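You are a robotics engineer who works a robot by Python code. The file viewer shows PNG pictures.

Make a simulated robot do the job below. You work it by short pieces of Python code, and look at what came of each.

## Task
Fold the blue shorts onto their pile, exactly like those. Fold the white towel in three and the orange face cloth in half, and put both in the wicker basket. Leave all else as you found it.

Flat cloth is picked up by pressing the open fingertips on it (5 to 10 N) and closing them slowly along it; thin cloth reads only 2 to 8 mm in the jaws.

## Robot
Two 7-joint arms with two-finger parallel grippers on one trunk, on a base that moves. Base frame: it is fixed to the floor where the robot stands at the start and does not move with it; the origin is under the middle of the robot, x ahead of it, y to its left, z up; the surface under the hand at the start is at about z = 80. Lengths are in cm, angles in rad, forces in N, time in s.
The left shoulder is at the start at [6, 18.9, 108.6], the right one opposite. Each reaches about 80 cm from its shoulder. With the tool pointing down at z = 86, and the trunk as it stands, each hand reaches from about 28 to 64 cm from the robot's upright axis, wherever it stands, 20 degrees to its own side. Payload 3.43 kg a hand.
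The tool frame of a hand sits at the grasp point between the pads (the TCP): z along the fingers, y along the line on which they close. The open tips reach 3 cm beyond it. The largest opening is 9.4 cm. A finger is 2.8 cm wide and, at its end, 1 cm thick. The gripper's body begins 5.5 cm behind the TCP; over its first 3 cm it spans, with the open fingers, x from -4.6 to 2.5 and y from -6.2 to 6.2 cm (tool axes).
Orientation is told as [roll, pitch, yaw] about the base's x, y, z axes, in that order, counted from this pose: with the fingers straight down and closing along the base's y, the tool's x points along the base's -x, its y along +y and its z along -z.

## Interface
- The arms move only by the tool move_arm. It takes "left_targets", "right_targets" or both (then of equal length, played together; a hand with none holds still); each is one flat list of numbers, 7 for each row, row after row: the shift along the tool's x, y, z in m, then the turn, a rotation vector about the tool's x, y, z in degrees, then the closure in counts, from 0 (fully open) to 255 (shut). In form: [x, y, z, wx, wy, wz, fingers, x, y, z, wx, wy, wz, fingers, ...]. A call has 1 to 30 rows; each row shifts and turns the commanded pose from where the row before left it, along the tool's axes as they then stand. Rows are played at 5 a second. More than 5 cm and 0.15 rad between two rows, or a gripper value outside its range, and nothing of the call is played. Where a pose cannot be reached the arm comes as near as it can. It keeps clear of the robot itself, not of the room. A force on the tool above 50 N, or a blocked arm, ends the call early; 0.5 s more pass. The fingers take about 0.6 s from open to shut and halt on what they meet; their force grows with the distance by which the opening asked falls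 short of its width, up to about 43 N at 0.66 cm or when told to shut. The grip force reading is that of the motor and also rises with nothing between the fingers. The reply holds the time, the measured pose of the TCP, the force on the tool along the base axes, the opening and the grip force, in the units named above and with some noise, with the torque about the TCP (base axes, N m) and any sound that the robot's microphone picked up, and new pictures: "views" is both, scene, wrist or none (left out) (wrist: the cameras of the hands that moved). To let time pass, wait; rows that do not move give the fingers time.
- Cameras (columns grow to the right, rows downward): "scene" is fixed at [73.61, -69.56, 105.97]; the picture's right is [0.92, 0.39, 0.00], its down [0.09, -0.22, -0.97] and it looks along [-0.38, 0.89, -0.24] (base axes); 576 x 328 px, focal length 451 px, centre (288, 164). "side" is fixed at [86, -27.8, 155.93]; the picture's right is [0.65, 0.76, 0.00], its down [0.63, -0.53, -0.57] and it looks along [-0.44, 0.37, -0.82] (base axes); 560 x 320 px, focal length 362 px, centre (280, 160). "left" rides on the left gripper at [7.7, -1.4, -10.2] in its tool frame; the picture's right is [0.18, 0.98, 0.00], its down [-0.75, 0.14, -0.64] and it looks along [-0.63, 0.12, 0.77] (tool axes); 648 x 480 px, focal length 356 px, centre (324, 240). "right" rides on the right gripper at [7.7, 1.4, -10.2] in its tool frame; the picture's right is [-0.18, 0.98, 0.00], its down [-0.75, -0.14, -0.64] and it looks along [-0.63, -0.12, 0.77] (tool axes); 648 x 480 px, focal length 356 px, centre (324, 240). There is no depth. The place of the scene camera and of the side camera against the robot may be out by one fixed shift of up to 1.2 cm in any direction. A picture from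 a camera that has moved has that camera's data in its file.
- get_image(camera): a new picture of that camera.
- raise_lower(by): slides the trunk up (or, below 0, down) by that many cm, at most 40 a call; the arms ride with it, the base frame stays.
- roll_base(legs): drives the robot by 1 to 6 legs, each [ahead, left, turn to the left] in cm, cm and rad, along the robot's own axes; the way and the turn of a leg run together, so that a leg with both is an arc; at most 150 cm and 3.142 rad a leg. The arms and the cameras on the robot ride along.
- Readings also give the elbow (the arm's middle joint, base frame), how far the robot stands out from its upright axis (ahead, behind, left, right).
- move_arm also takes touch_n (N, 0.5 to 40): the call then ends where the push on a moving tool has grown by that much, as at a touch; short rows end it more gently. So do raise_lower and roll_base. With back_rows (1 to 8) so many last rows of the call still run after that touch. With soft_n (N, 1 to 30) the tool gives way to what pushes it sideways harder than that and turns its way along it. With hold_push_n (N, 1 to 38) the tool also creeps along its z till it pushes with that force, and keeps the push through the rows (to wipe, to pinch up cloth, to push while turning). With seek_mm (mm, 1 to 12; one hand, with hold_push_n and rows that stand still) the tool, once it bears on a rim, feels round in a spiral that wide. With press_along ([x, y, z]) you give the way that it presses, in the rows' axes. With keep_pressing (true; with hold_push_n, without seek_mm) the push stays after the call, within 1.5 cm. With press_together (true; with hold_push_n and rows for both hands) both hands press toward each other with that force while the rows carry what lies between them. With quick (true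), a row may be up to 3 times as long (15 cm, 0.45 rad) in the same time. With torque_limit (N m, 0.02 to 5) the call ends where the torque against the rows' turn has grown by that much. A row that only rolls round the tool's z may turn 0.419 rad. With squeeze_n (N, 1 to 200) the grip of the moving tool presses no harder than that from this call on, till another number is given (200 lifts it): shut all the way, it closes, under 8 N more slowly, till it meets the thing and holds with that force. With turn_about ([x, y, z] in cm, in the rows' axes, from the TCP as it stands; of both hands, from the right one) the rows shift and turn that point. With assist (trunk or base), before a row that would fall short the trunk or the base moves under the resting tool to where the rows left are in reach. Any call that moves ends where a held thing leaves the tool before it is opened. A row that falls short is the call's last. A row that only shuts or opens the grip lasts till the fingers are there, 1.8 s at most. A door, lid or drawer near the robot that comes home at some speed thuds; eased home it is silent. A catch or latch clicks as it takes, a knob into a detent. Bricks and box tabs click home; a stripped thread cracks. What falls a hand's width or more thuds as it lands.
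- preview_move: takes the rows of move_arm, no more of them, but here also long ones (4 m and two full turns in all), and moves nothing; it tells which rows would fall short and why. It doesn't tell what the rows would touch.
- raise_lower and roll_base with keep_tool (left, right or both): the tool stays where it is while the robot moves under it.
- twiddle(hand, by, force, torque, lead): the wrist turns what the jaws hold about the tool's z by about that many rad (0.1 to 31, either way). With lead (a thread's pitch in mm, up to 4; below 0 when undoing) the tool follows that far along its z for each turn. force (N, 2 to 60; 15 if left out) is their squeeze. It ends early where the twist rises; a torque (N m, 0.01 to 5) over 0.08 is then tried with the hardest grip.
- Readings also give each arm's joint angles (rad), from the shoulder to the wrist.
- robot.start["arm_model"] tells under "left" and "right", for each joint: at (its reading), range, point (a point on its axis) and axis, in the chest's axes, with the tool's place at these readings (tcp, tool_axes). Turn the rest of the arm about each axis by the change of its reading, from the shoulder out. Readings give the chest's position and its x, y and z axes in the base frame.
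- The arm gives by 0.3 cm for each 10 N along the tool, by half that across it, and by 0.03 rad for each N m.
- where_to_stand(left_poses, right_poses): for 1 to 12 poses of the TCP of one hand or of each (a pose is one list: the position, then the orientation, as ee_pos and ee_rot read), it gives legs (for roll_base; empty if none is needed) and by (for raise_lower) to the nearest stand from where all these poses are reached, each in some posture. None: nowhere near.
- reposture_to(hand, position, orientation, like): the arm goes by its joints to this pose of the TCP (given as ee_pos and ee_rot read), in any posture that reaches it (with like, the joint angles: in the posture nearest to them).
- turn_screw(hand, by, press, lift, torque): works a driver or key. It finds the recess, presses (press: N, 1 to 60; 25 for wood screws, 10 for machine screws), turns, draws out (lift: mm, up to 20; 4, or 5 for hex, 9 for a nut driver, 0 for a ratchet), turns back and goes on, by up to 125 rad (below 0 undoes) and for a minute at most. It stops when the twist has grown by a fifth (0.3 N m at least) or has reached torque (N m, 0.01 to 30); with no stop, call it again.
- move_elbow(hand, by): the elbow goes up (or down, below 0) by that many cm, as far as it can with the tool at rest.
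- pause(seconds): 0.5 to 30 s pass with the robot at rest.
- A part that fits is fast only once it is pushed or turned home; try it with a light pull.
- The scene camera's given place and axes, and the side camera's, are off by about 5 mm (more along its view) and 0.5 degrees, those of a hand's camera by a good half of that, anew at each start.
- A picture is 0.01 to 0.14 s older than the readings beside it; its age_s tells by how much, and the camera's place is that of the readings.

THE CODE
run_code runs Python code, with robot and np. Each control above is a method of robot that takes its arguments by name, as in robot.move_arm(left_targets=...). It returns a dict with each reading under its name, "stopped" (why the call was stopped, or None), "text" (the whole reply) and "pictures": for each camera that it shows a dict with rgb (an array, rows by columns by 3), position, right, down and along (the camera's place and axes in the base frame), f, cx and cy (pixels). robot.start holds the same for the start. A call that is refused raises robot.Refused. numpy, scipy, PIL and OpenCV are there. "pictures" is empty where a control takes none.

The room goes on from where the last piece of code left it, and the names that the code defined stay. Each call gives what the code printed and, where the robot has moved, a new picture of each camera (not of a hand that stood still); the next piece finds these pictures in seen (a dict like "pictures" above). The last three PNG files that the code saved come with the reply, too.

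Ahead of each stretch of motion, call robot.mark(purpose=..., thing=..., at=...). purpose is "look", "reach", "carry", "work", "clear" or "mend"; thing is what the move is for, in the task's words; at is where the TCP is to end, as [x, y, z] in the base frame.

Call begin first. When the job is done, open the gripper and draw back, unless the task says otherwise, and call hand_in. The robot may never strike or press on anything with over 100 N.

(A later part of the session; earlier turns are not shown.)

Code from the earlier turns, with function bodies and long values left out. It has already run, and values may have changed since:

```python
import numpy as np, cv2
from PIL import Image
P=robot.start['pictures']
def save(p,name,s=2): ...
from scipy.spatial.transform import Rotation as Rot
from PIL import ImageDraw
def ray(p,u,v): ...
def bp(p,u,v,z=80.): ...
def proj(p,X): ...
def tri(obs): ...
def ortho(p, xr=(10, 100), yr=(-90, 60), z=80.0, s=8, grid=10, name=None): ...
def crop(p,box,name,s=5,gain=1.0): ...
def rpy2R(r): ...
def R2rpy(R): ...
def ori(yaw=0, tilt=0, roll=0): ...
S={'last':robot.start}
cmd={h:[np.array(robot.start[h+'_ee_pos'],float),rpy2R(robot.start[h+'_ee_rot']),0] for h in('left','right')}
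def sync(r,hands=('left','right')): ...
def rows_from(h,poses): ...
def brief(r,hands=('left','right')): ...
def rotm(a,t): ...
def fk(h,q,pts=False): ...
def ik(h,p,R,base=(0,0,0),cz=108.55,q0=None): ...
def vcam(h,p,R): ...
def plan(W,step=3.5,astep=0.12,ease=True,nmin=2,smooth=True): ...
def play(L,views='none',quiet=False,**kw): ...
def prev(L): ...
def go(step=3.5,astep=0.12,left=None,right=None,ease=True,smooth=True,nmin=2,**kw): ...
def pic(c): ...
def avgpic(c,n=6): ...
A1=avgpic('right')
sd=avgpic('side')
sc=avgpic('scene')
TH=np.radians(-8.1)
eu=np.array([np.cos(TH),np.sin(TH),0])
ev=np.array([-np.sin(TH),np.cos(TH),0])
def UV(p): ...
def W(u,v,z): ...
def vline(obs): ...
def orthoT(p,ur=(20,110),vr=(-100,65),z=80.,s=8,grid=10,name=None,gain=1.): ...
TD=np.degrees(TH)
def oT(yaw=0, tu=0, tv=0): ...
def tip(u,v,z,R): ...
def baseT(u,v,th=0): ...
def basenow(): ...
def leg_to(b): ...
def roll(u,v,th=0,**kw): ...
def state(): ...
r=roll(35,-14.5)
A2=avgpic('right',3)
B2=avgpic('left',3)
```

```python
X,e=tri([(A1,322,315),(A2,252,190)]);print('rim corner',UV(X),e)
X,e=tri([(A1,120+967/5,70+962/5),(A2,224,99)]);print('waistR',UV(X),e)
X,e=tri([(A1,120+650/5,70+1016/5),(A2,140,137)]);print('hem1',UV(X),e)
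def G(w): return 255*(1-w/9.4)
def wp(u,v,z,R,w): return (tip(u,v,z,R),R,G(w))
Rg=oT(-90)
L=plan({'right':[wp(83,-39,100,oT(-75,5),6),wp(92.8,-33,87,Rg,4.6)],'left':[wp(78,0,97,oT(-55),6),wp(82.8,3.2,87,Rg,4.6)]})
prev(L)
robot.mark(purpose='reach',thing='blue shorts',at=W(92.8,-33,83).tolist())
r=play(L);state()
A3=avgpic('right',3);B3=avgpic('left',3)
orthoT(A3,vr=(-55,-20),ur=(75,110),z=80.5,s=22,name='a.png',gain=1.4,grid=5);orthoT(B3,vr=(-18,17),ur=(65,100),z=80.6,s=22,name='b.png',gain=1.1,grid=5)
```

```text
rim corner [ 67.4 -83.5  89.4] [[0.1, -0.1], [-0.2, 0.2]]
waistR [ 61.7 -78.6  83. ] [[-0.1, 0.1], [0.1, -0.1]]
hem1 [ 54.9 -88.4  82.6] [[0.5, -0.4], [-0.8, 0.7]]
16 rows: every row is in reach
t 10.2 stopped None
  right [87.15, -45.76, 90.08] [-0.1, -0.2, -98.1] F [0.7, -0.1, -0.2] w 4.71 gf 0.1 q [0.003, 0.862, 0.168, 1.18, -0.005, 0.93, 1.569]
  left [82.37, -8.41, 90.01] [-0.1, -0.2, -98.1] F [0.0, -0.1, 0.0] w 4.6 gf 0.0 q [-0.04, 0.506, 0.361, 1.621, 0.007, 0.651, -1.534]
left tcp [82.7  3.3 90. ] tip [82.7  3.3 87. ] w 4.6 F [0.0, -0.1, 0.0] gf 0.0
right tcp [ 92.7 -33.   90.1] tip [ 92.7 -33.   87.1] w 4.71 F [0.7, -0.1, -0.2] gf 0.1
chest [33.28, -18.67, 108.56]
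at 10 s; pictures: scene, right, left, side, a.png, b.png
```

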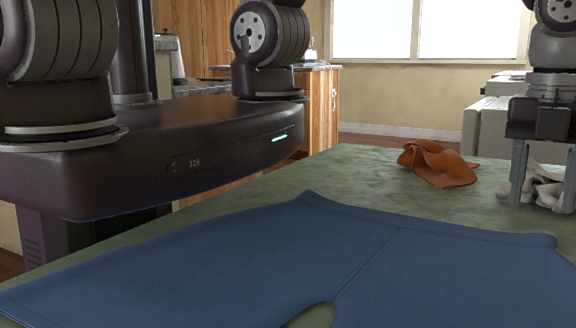

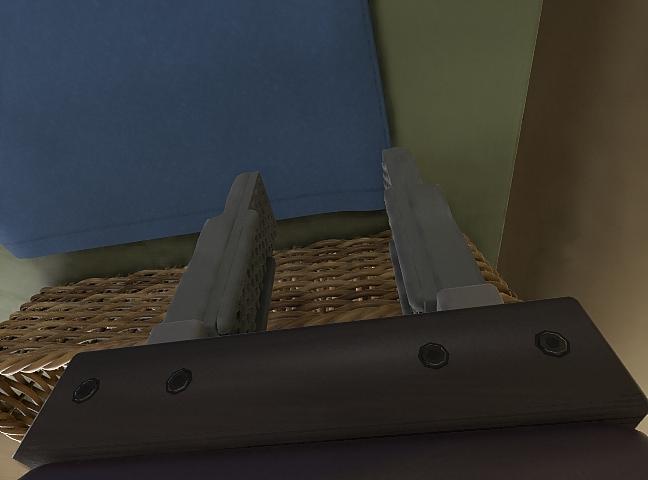

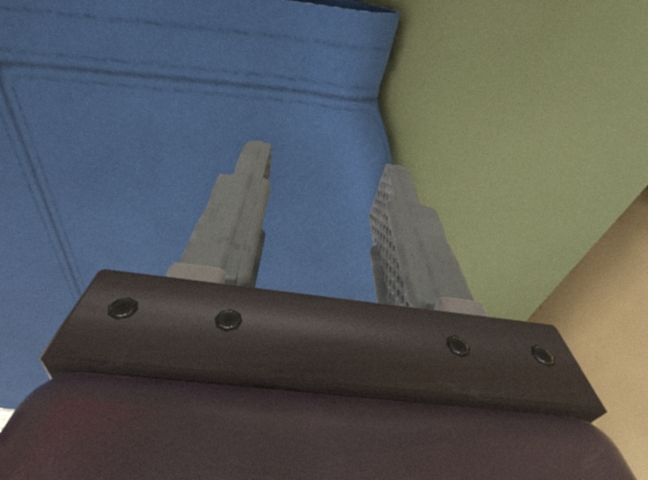

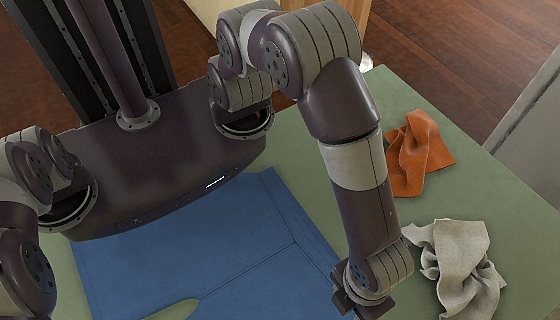

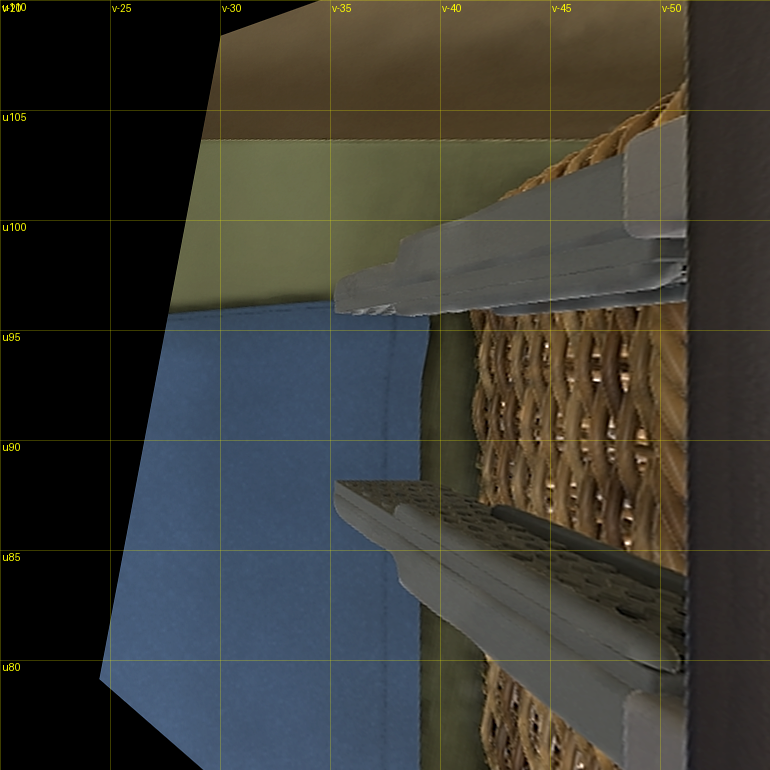

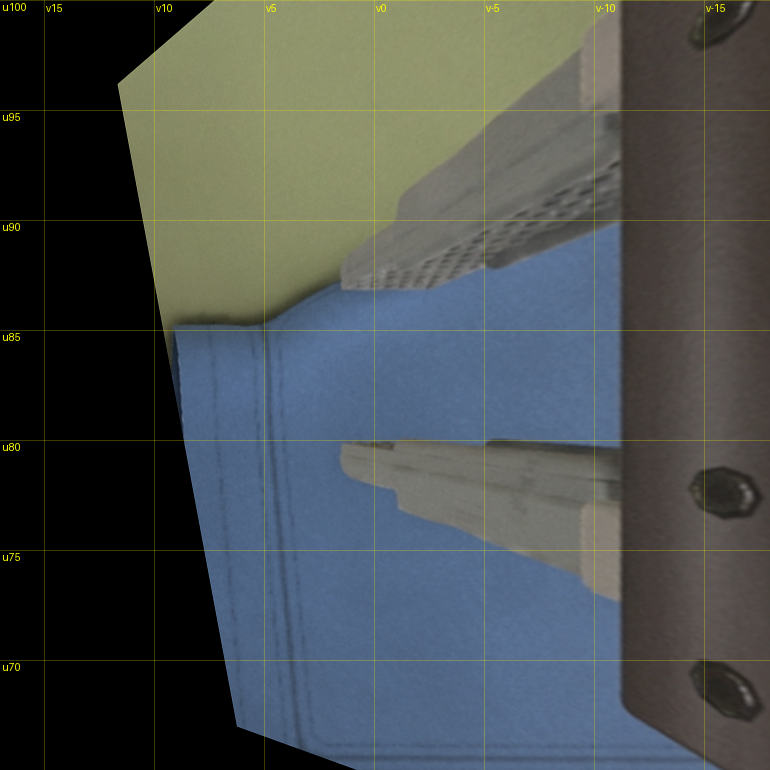

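```python
def hold_rows(hs,n): return {h:[(cmd[h][0].copy(),cmd[h][1],cmd[h][2])]*n for h in hs}
def press(hs,F=7,n=4): 
    return play(hold_rows(hs,n),hold_push_n=F,quiet=True)
def close_along(shifts,F=7,n=8,extra=2):
    L={}
    for h,s in shifts.items():
        p,R,g=cmd[h];L[h]=[(p+np.array(s)*min(1,(i+1)/n),R,g+(255-g)*min(1,(i+1)/n)) for i in range(n+extra)]
    return play(L,hold_push_n=F,quiet=True)
sync(S['last'])
go(right=[wp(92.7,-33,81.3,Rg,4.6)],left=[wp(82.6,2.7,81.6,Rg,4.6)],step=2.5,quiet=True)
r=press(['left','right']);state();print(r['stopped'])
```

```text
left tcp [82.6  2.6 83.7] tip [82.6  2.6 80.7] w 4.6 F [0.1, 0.0, 0.3] gf 0.0
right tcp [ 92.7 -32.9  83.2] tip [ 92.7 -32.9  80.3] w 4.48 F [0.0, 0.1, 2.0] gf 0.0
chest [33.28, -18.66, 108.56]
None
at 13 s; pictures: scene, right, left, side
```

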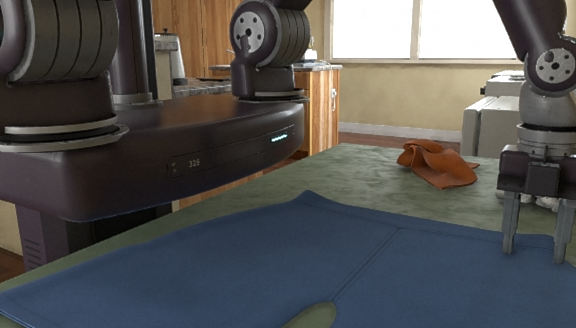

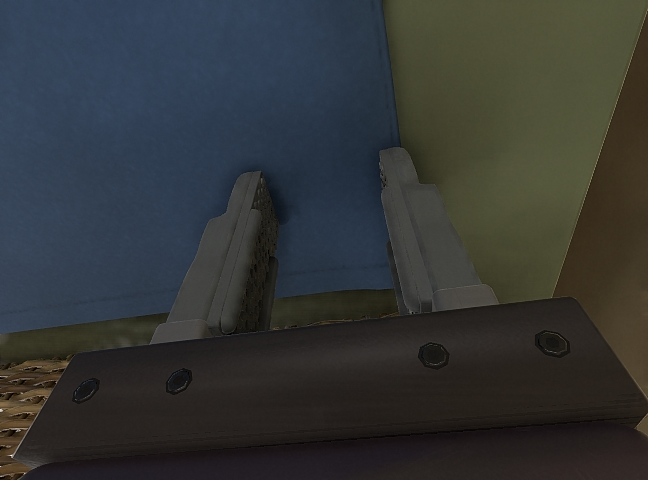

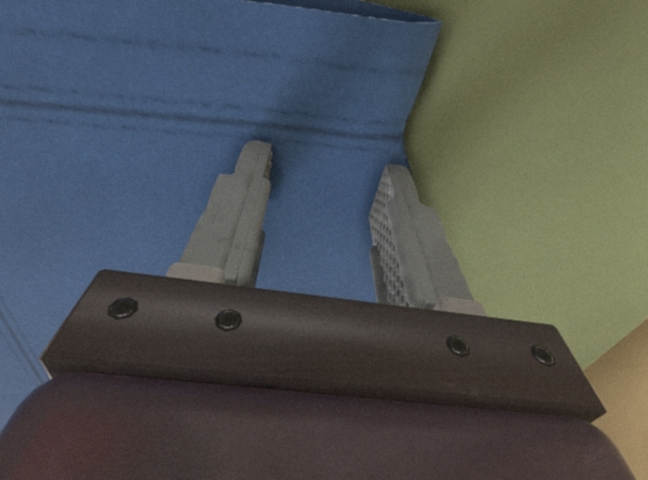

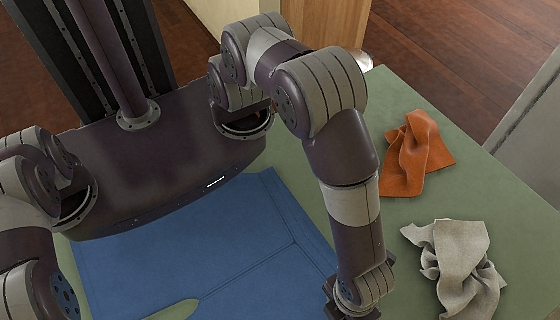

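```python
def pinch(shifts,F=7,pre=6,n=8,extra=2):
    L={}
    for h,s in shifts.items():
        p,R,g=cmd[h];L[h]=[(p.copy(),R,g)]*pre+[(p+np.array(s)*min(1,(i+1)/n),R,g+(255-g)*min(1,(i+1)/n)) for i in range(n+extra)]
    return play(L,hold_push_n=F,quiet=True)
r=pinch({'left':-2.0*eu,'right':-2.0*eu},pre=6);state();print(r['stopped'],r['clock'])
```

```text
left tcp [80.7  2.6 83.6] tip [80.8  2.6 80.6] w 0.61 F [2.1, -2.4, 6.3] gf 13.6
right tcp [ 90.8 -32.9  83.2] tip [ 90.8 -32.9  80.2] w 0.68 F [1.2, 1.0, 7.1] gf 12.1
chest [33.2, -18.68, 108.54]
None 16.3
at 16 s; pictures: scene, right, left, side
```

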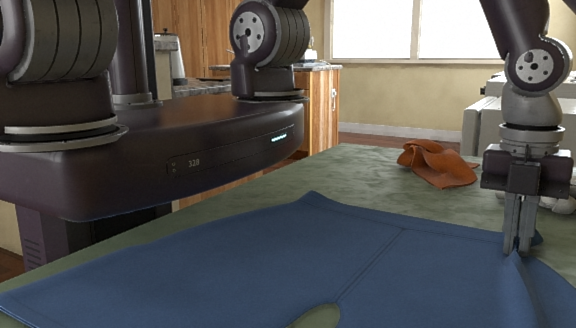

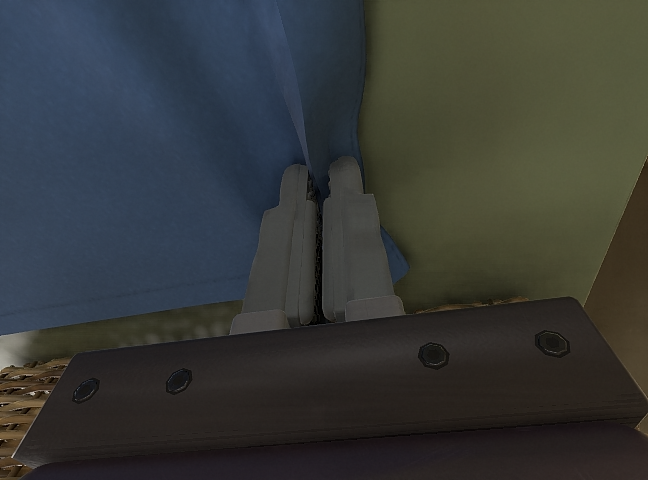

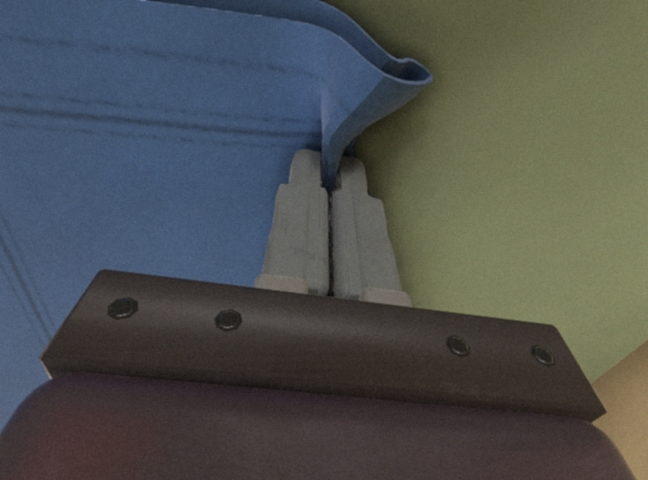

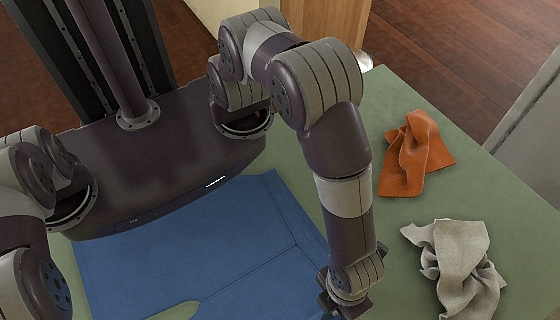

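```python
sd=avgpic('side',3);sc=avgpic('scene',3)
orthoT(sd,vr=(-45,20),ur=(28,100),z=80.5,s=13,name='a.png',gain=1.3,grid=5);orthoT(sc,vr=(-45,20),ur=(28,100),z=80.5,s=13,name='b.png',gain=1.5,grid=5)
```

```text
at 16 s; pictures: a.png, b.png
```

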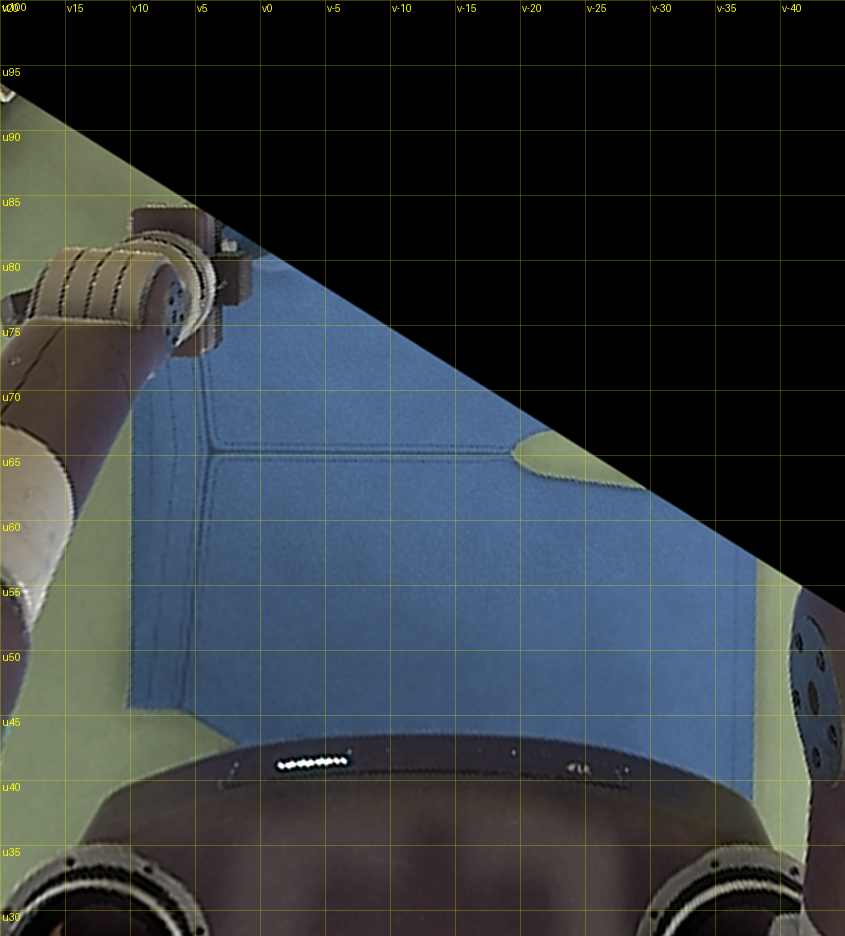

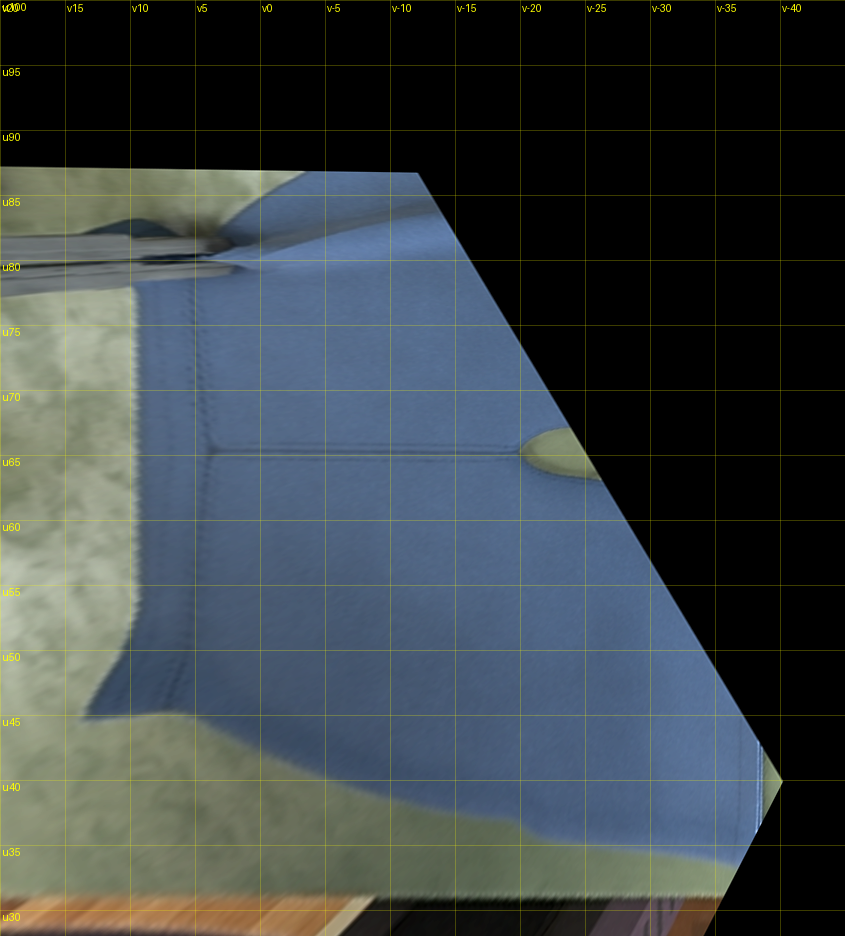

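```python
FC={'left':(65.9,14.7,2.6),'right':(65.2,25.4,-32.9)}
def arcwp(h,phi,k=.86,z0=80.6):
    uc,r,v=FC[h];a=np.radians(phi);t=np.interp(phi,[0,20,90,150,180],[0,0,20,33,35])
    return wp(uc+r*np.cos(a),v,z0+k*r*np.sin(a),oT(-90,t),0)
L=plan({h:[arcwp(h,p) for p in(20,45,68,88)] for h in FC},step=2.6)
prev(L)
robot.mark(purpose='work',thing='blue shorts',at=L['right'][-1][0].tolist())
r=play(L,quiet=True);state();print(r['stopped'])
```

```text
16 rows: every row is in reach
left tcp [65.3  2.6 95.8] tip [66.3  2.6 92.9] w 0.42 F [-0.2, -1.5, 0.0] gf 43.2
right tcp [ 65.  -33.1 105. ] tip [ 66.  -33.1 102.2] w 0.61 F [0.2, 0.4, -0.8] gf 9.0
chest [33.05, -18.64, 108.93]
None
at 20 s; pictures: scene, right, left, side
```

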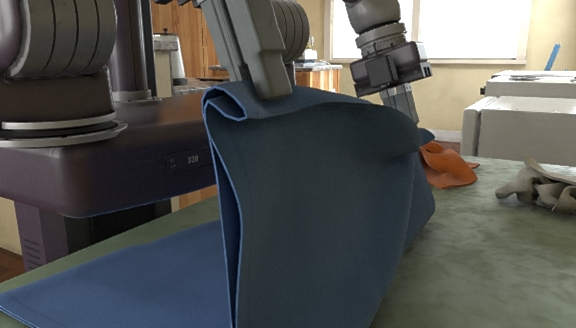

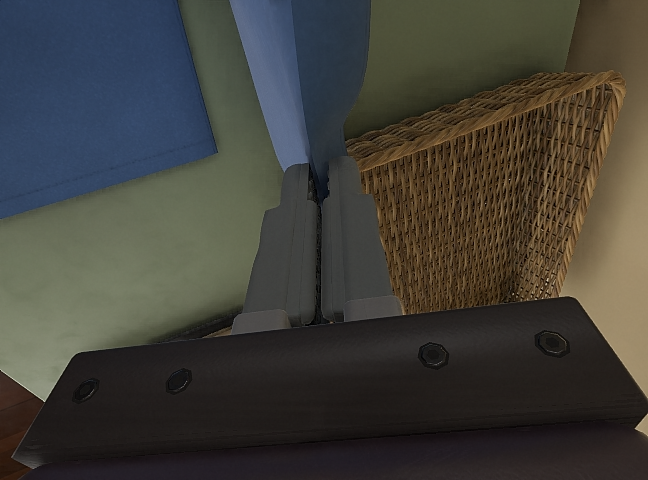

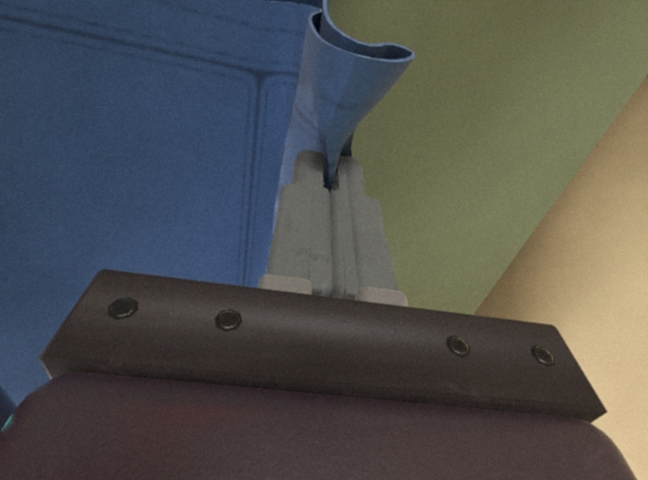

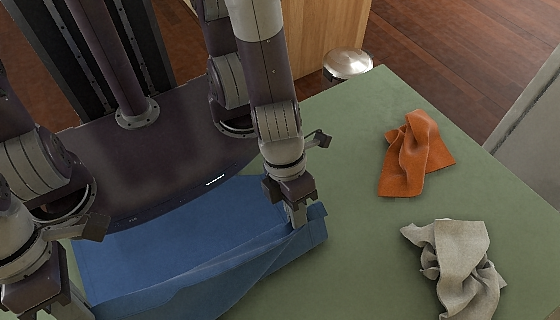

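```python
r=roll(7,-14.2,keep_tool='both');state()
L=plan({h:[arcwp(h,p,k=.82,z0=81.2) for p in(112,135,152)] for h in FC},step=2.6)
prev(L)
r=play(L,quiet=True);state();print(r['stopped'])
sd=avgpic('side',3)
orthoT(sd,vr=(-45,20),ur=(28,100),z=80.5,s=13,name='a.png',gain=1.3,grid=5)
```

```text
base uv [  6.8 -14.2   0. ] 0.2 stopped None t 27.7
left tcp [65.1  2.6 95.8] tip [66.   2.6 92.9] w 0.42 F [-0.4, -1.5, 0.1] gf 43.4
right tcp [ 64.7 -33.1 105. ] tip [ 65.7 -33.1 102.2] w 0.61 F [-0.2, 0.5, -1.0] gf 8.4
chest [4.82, -15.06, 108.91]
12 rows: left hand would fall short: row 11 (row 11: joint 2 at its end (1 is at the shoulder); short by 0.8 cm and 0.017 rad; another posture of the arm reaches the last pose; with assist the robot looks for a place from which the rows are in reach)
!! left off by 1.4
!! right off by 1.23
left tcp [52.1  2.5 90.5] tip [53.7  2.5 87.9] w 0.42 F [-1.4, -2.5, 0.0] gf 42.5
right tcp [ 41.9 -32.8  94.5] tip [ 43.5 -32.8  91.9] w 0.46 F [0.4, 1.1, -0.7] gf 43.0
chest [4.74, -15.04, 108.87]
None
at 31 s; pictures: scene, right, left, side, a.png
```

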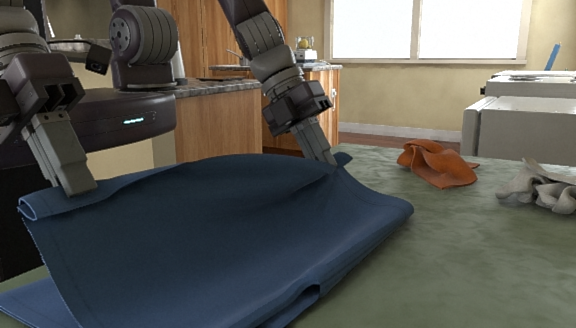

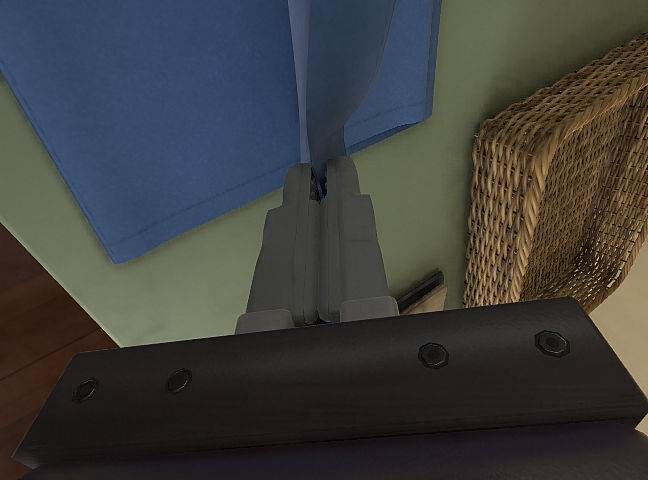

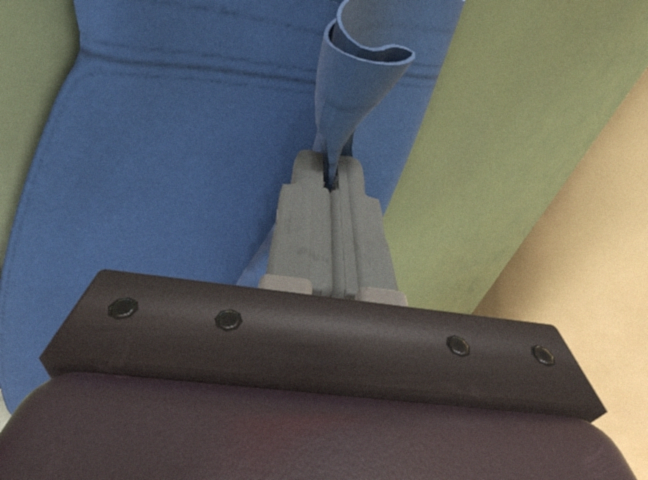

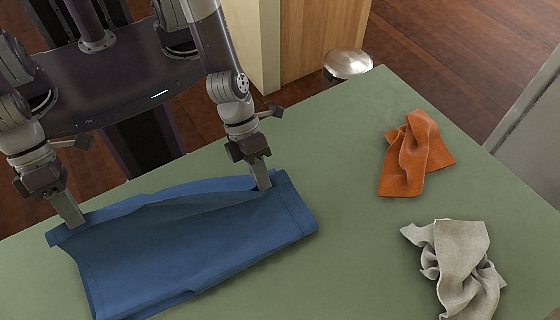

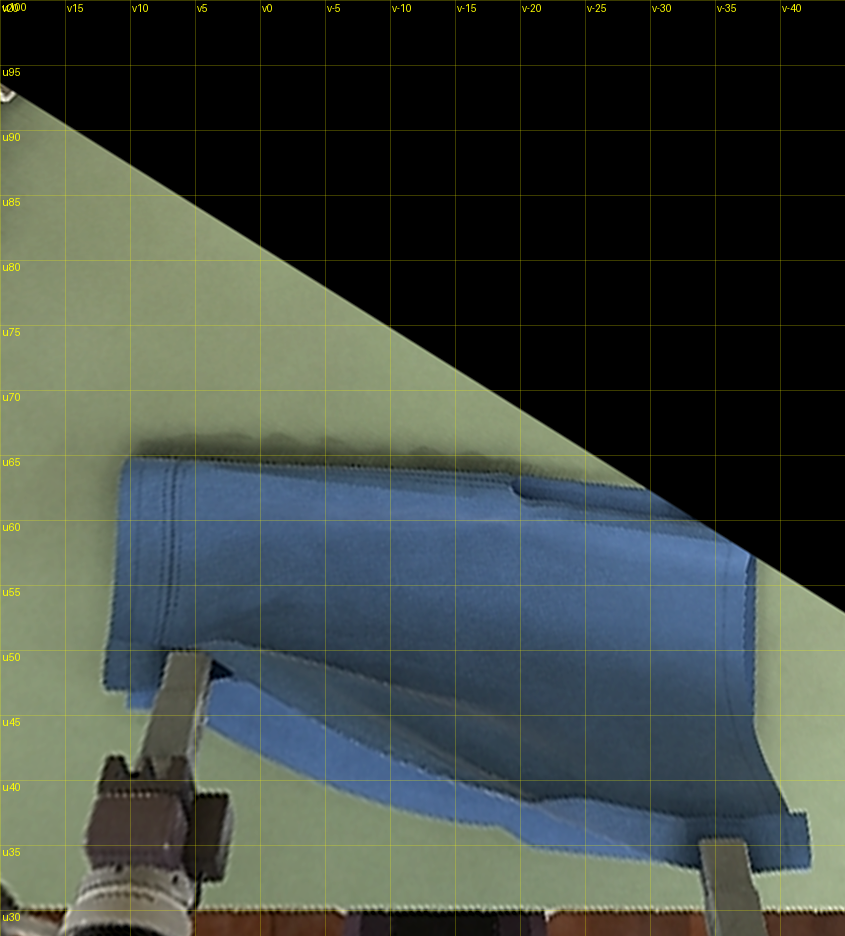

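```python
brief(S['last']);sync(S['last'])
def ok(L,verbose=True):
    n=len(next(iter(L.values())))
    idx=np.unique(np.linspace(0,n-1,min(n,30)).round().astype(int))
    t=robot.preview_move(**{h+'_targets':rows_from(h,[L[h][i] for i in idx]) for h in L})['text']
    if verbose: print(n,'rows:',t)
    return t.startswith('every row is in reach')
for tl,tr in((35,35),(28,35),(22,35),(15,30)):
    L=plan({'left':[wp(51.8,2.6,84.5,oT(-90,tl),0),wp(51.2,2.6,82,oT(-90,tl),0)],'right':[wp(40.8,-32.9,86,oT(-90,tr),0),wp(39.8,-32.9,81.8,oT(-90,tr),0)]},step=2.2)
    ok(L)
```

```text
t 30.8 stopped None
  left [51.97, -4.85, 90.48] [31.8, -0.1, -98.5] F [-1.4, -2.5, 0.0] w 0.42 gf 42.5 q [-0.072, -0.305, 1.375, 1.489, -0.867, 0.044, -0.648]
  right [36.83, -38.42, 94.47] [32.4, 0.0, -98.1] F [0.4, 1.1, -0.7] w 0.46 gf 43.0 q [-0.014, -0.066, 0.515, 2.478, 0.023, -0.353, 1.562]
7 rows: every row is in reach
7 rows: every row is in reach
7 rows: every row is in reach
7 rows: every row is in reach
at 31 s; pictures: scene, side
```

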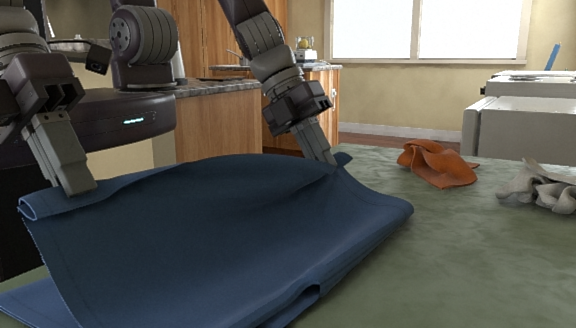

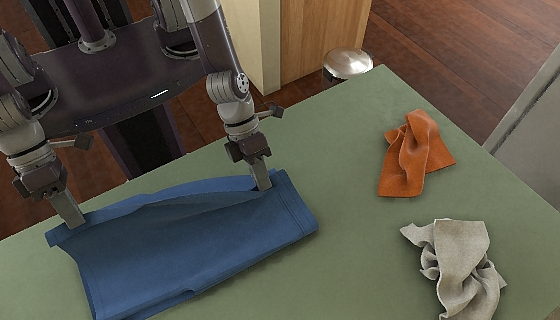

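```python
L=plan({'left':[wp(52.0,2.6,84.5,oT(-90,26),0),wp(51.4,2.6,82.2,oT(-90,24),0)],'right':[wp(41.2,-32.8,86,oT(-90,35),0),wp(40.2,-32.8,82,oT(-90,35),0)]},step=2.0)
if ok(L): r=play(L,quiet=True);state();print(r['stopped'])
sd=avgpic('side',3)
orthoT(sd,vr=(-45,20),ur=(28,75),z=81,s=18,name='a.png',gain=1.3,grid=5)
```

```text
7 rows: every row is in reach
left tcp [50.2  2.6 85. ] tip [51.4  2.6 82.2] w 0.42 F [-1.2, -2.2, 0.0] gf 43.2
right tcp [ 38.4 -32.8  84.5] tip [ 40.1 -32.8  82. ] w 0.46 F [0.9, 2.5, 1.2] gf 43.0
chest [4.72, -15.01, 108.49]
None
at 33 s; pictures: scene, right, left, side, a.png
```

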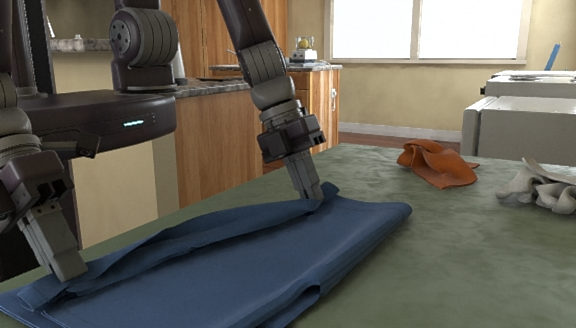

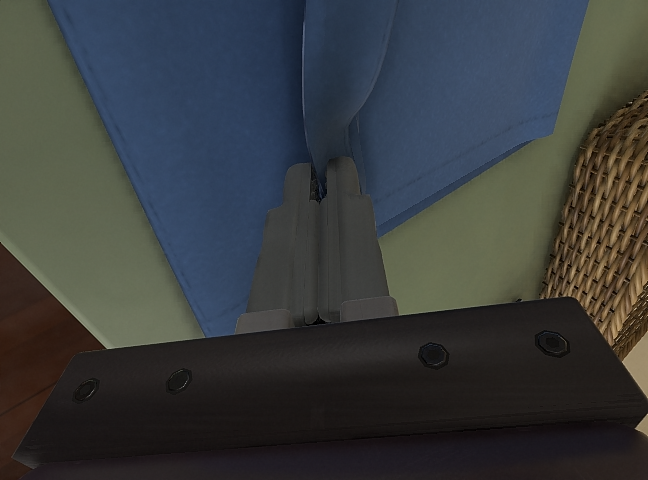

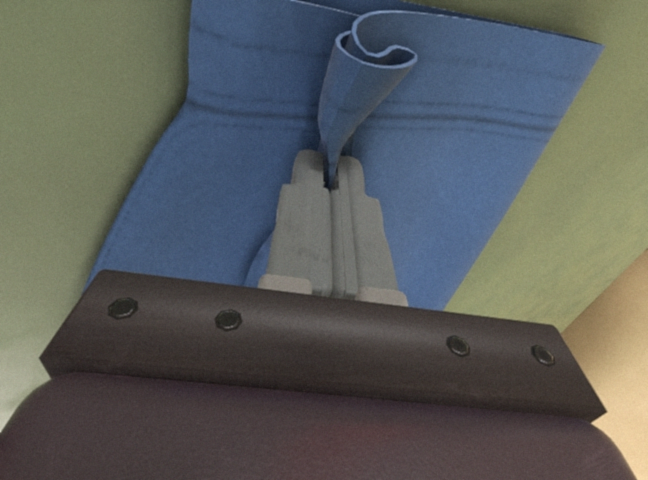

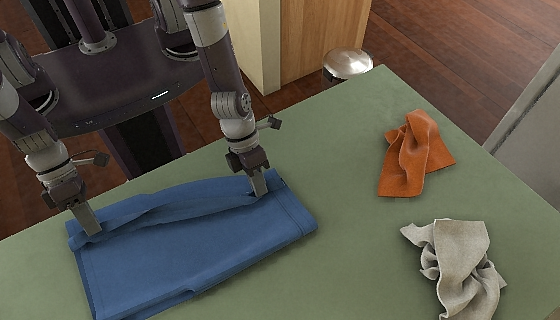

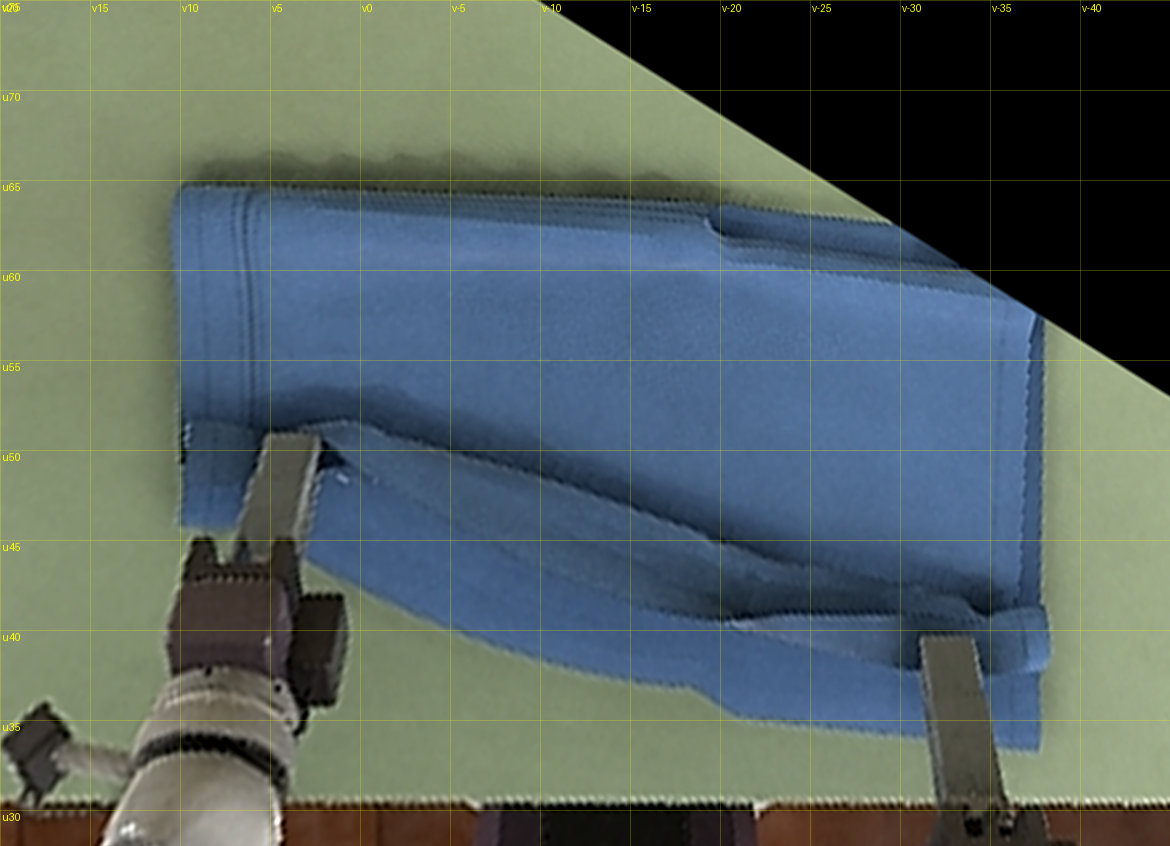

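```python
sync(S['last'])
L=plan({'left':[wp(52.0,2.6,83.0,oT(-90,24),3.0),wp(48.5,2.6,89,oT(-85,18),4.6),wp(50,5,96,oT(-60,5),5.5)],
        'right':[wp(41.3,-32.8,83.0,oT(-90,35),3.0),wp(37.5,-32.8,89,oT(-85,26),4.6),wp(40,-28,96,oT(-60,8),5.5)]},step=2.5)
# give the fingers time to part before the hands draw away
for h,(u,v,z,t) in dict(left=(51.7,2.6,82.7,24),right=(40.8,-32.8,82.6,35)).items():
    L[h]=[wp(u,v,z,oT(-90,t),1.8),wp(u+.2,v,z+.2,oT(-90,t),3.0)]+[(p,R,min(g,G(3.0))) for p,R,g in L[h][1:]]
robot.mark(purpose='clear',thing='blue shorts',at=L['right'][-1][0].tolist())
if ok(L): r=play(L,quiet=True);state();print(r['stopped'])
sd=avgpic('side',3)
orthoT(sd,vr=(-45,20),ur=(28,75),z=81,s=18,name='a.png',gain=1.3,grid=5)
```

```text
11 rows: every row is in reach
left tcp [49.7  5.  99. ] tip [50.  5. 96.] w 5.43 F [-0.1, -0.2, -0.1] gf 0.0
right tcp [ 39.7 -27.9  98.9] tip [ 40.1 -27.9  95.9] w 5.43 F [-0.2, -0.5, 0.1] gf 0.0
chest [4.72, -15.01, 109.12]
None
at 36 s; pictures: scene, right, left, side, a.png
```

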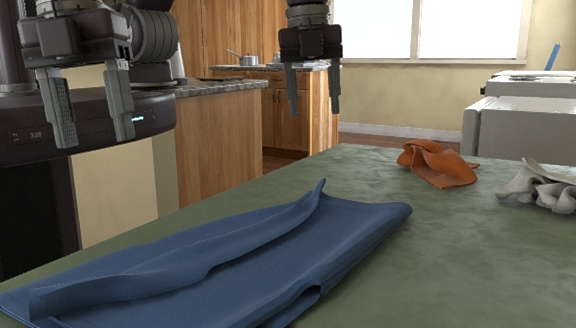

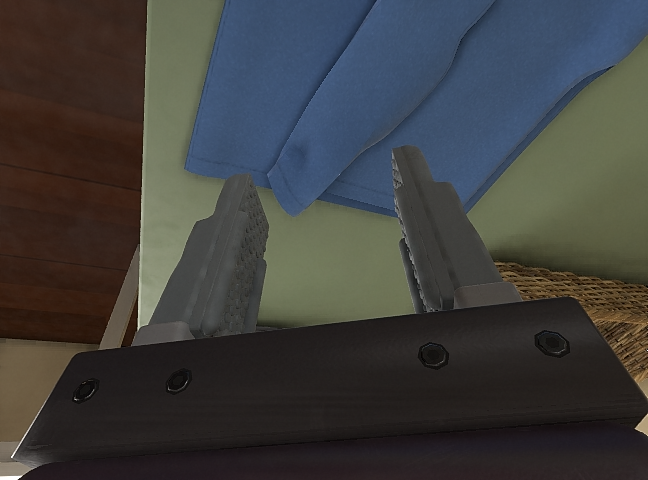

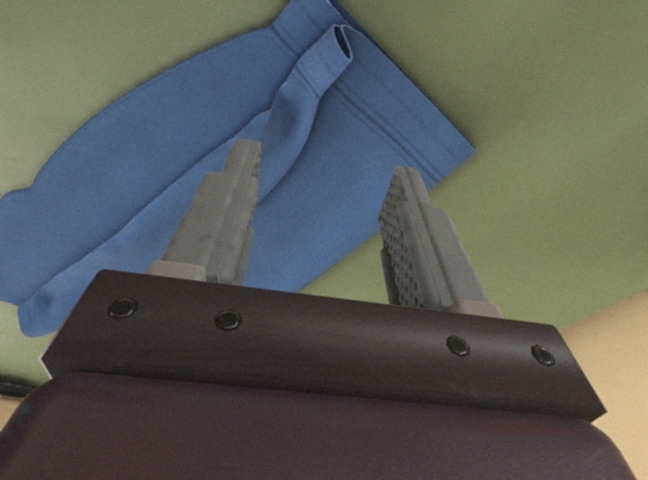

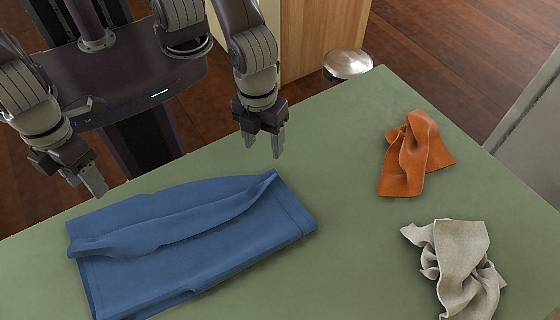

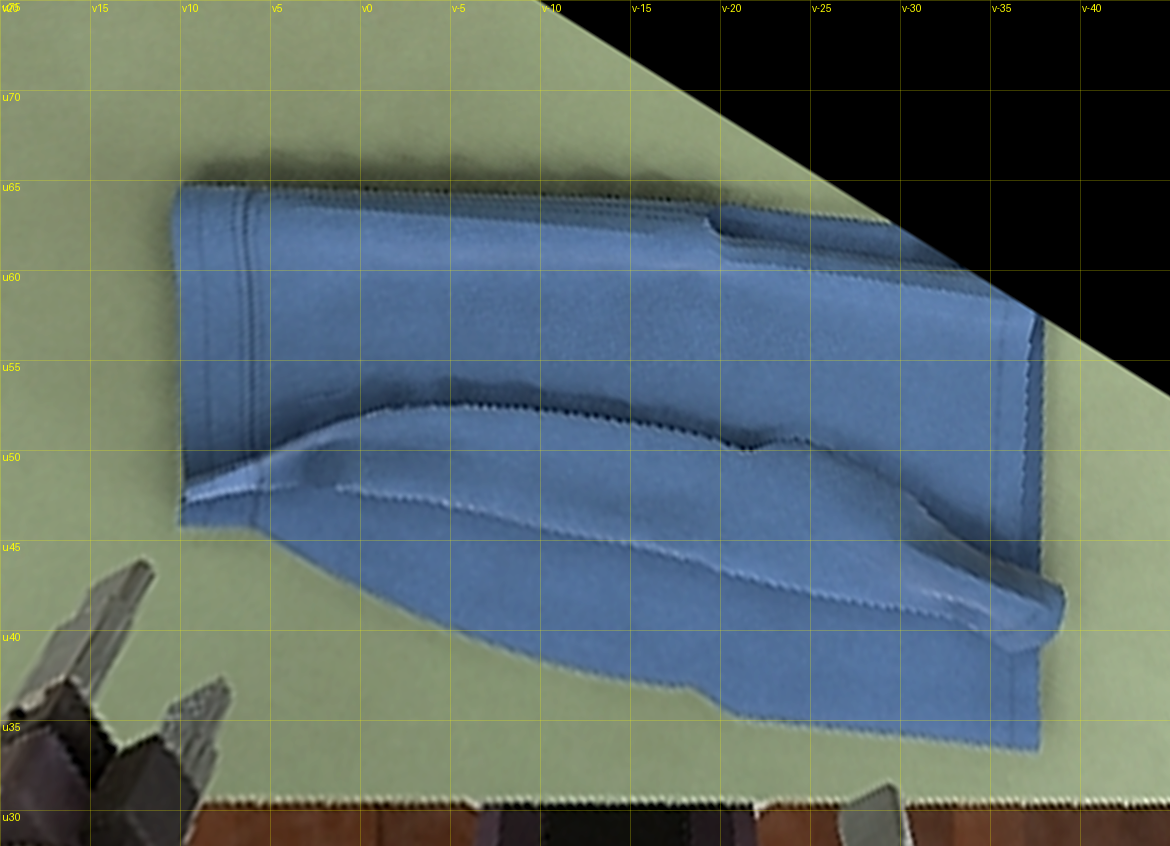

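```python
sc=avgpic('scene',3);A4=avgpic('right',3);B4=avgpic('left',3)
crop(sc,(0,160,420,328),'a.png',4,1.7);crop(sd,(50,150,330,320),'b.png',6,1.5);crop(A4,(160,0,648,260),'c.png',3,1.5)
```

```text
at 36 s; pictures: a.png, b.png, c.png
```

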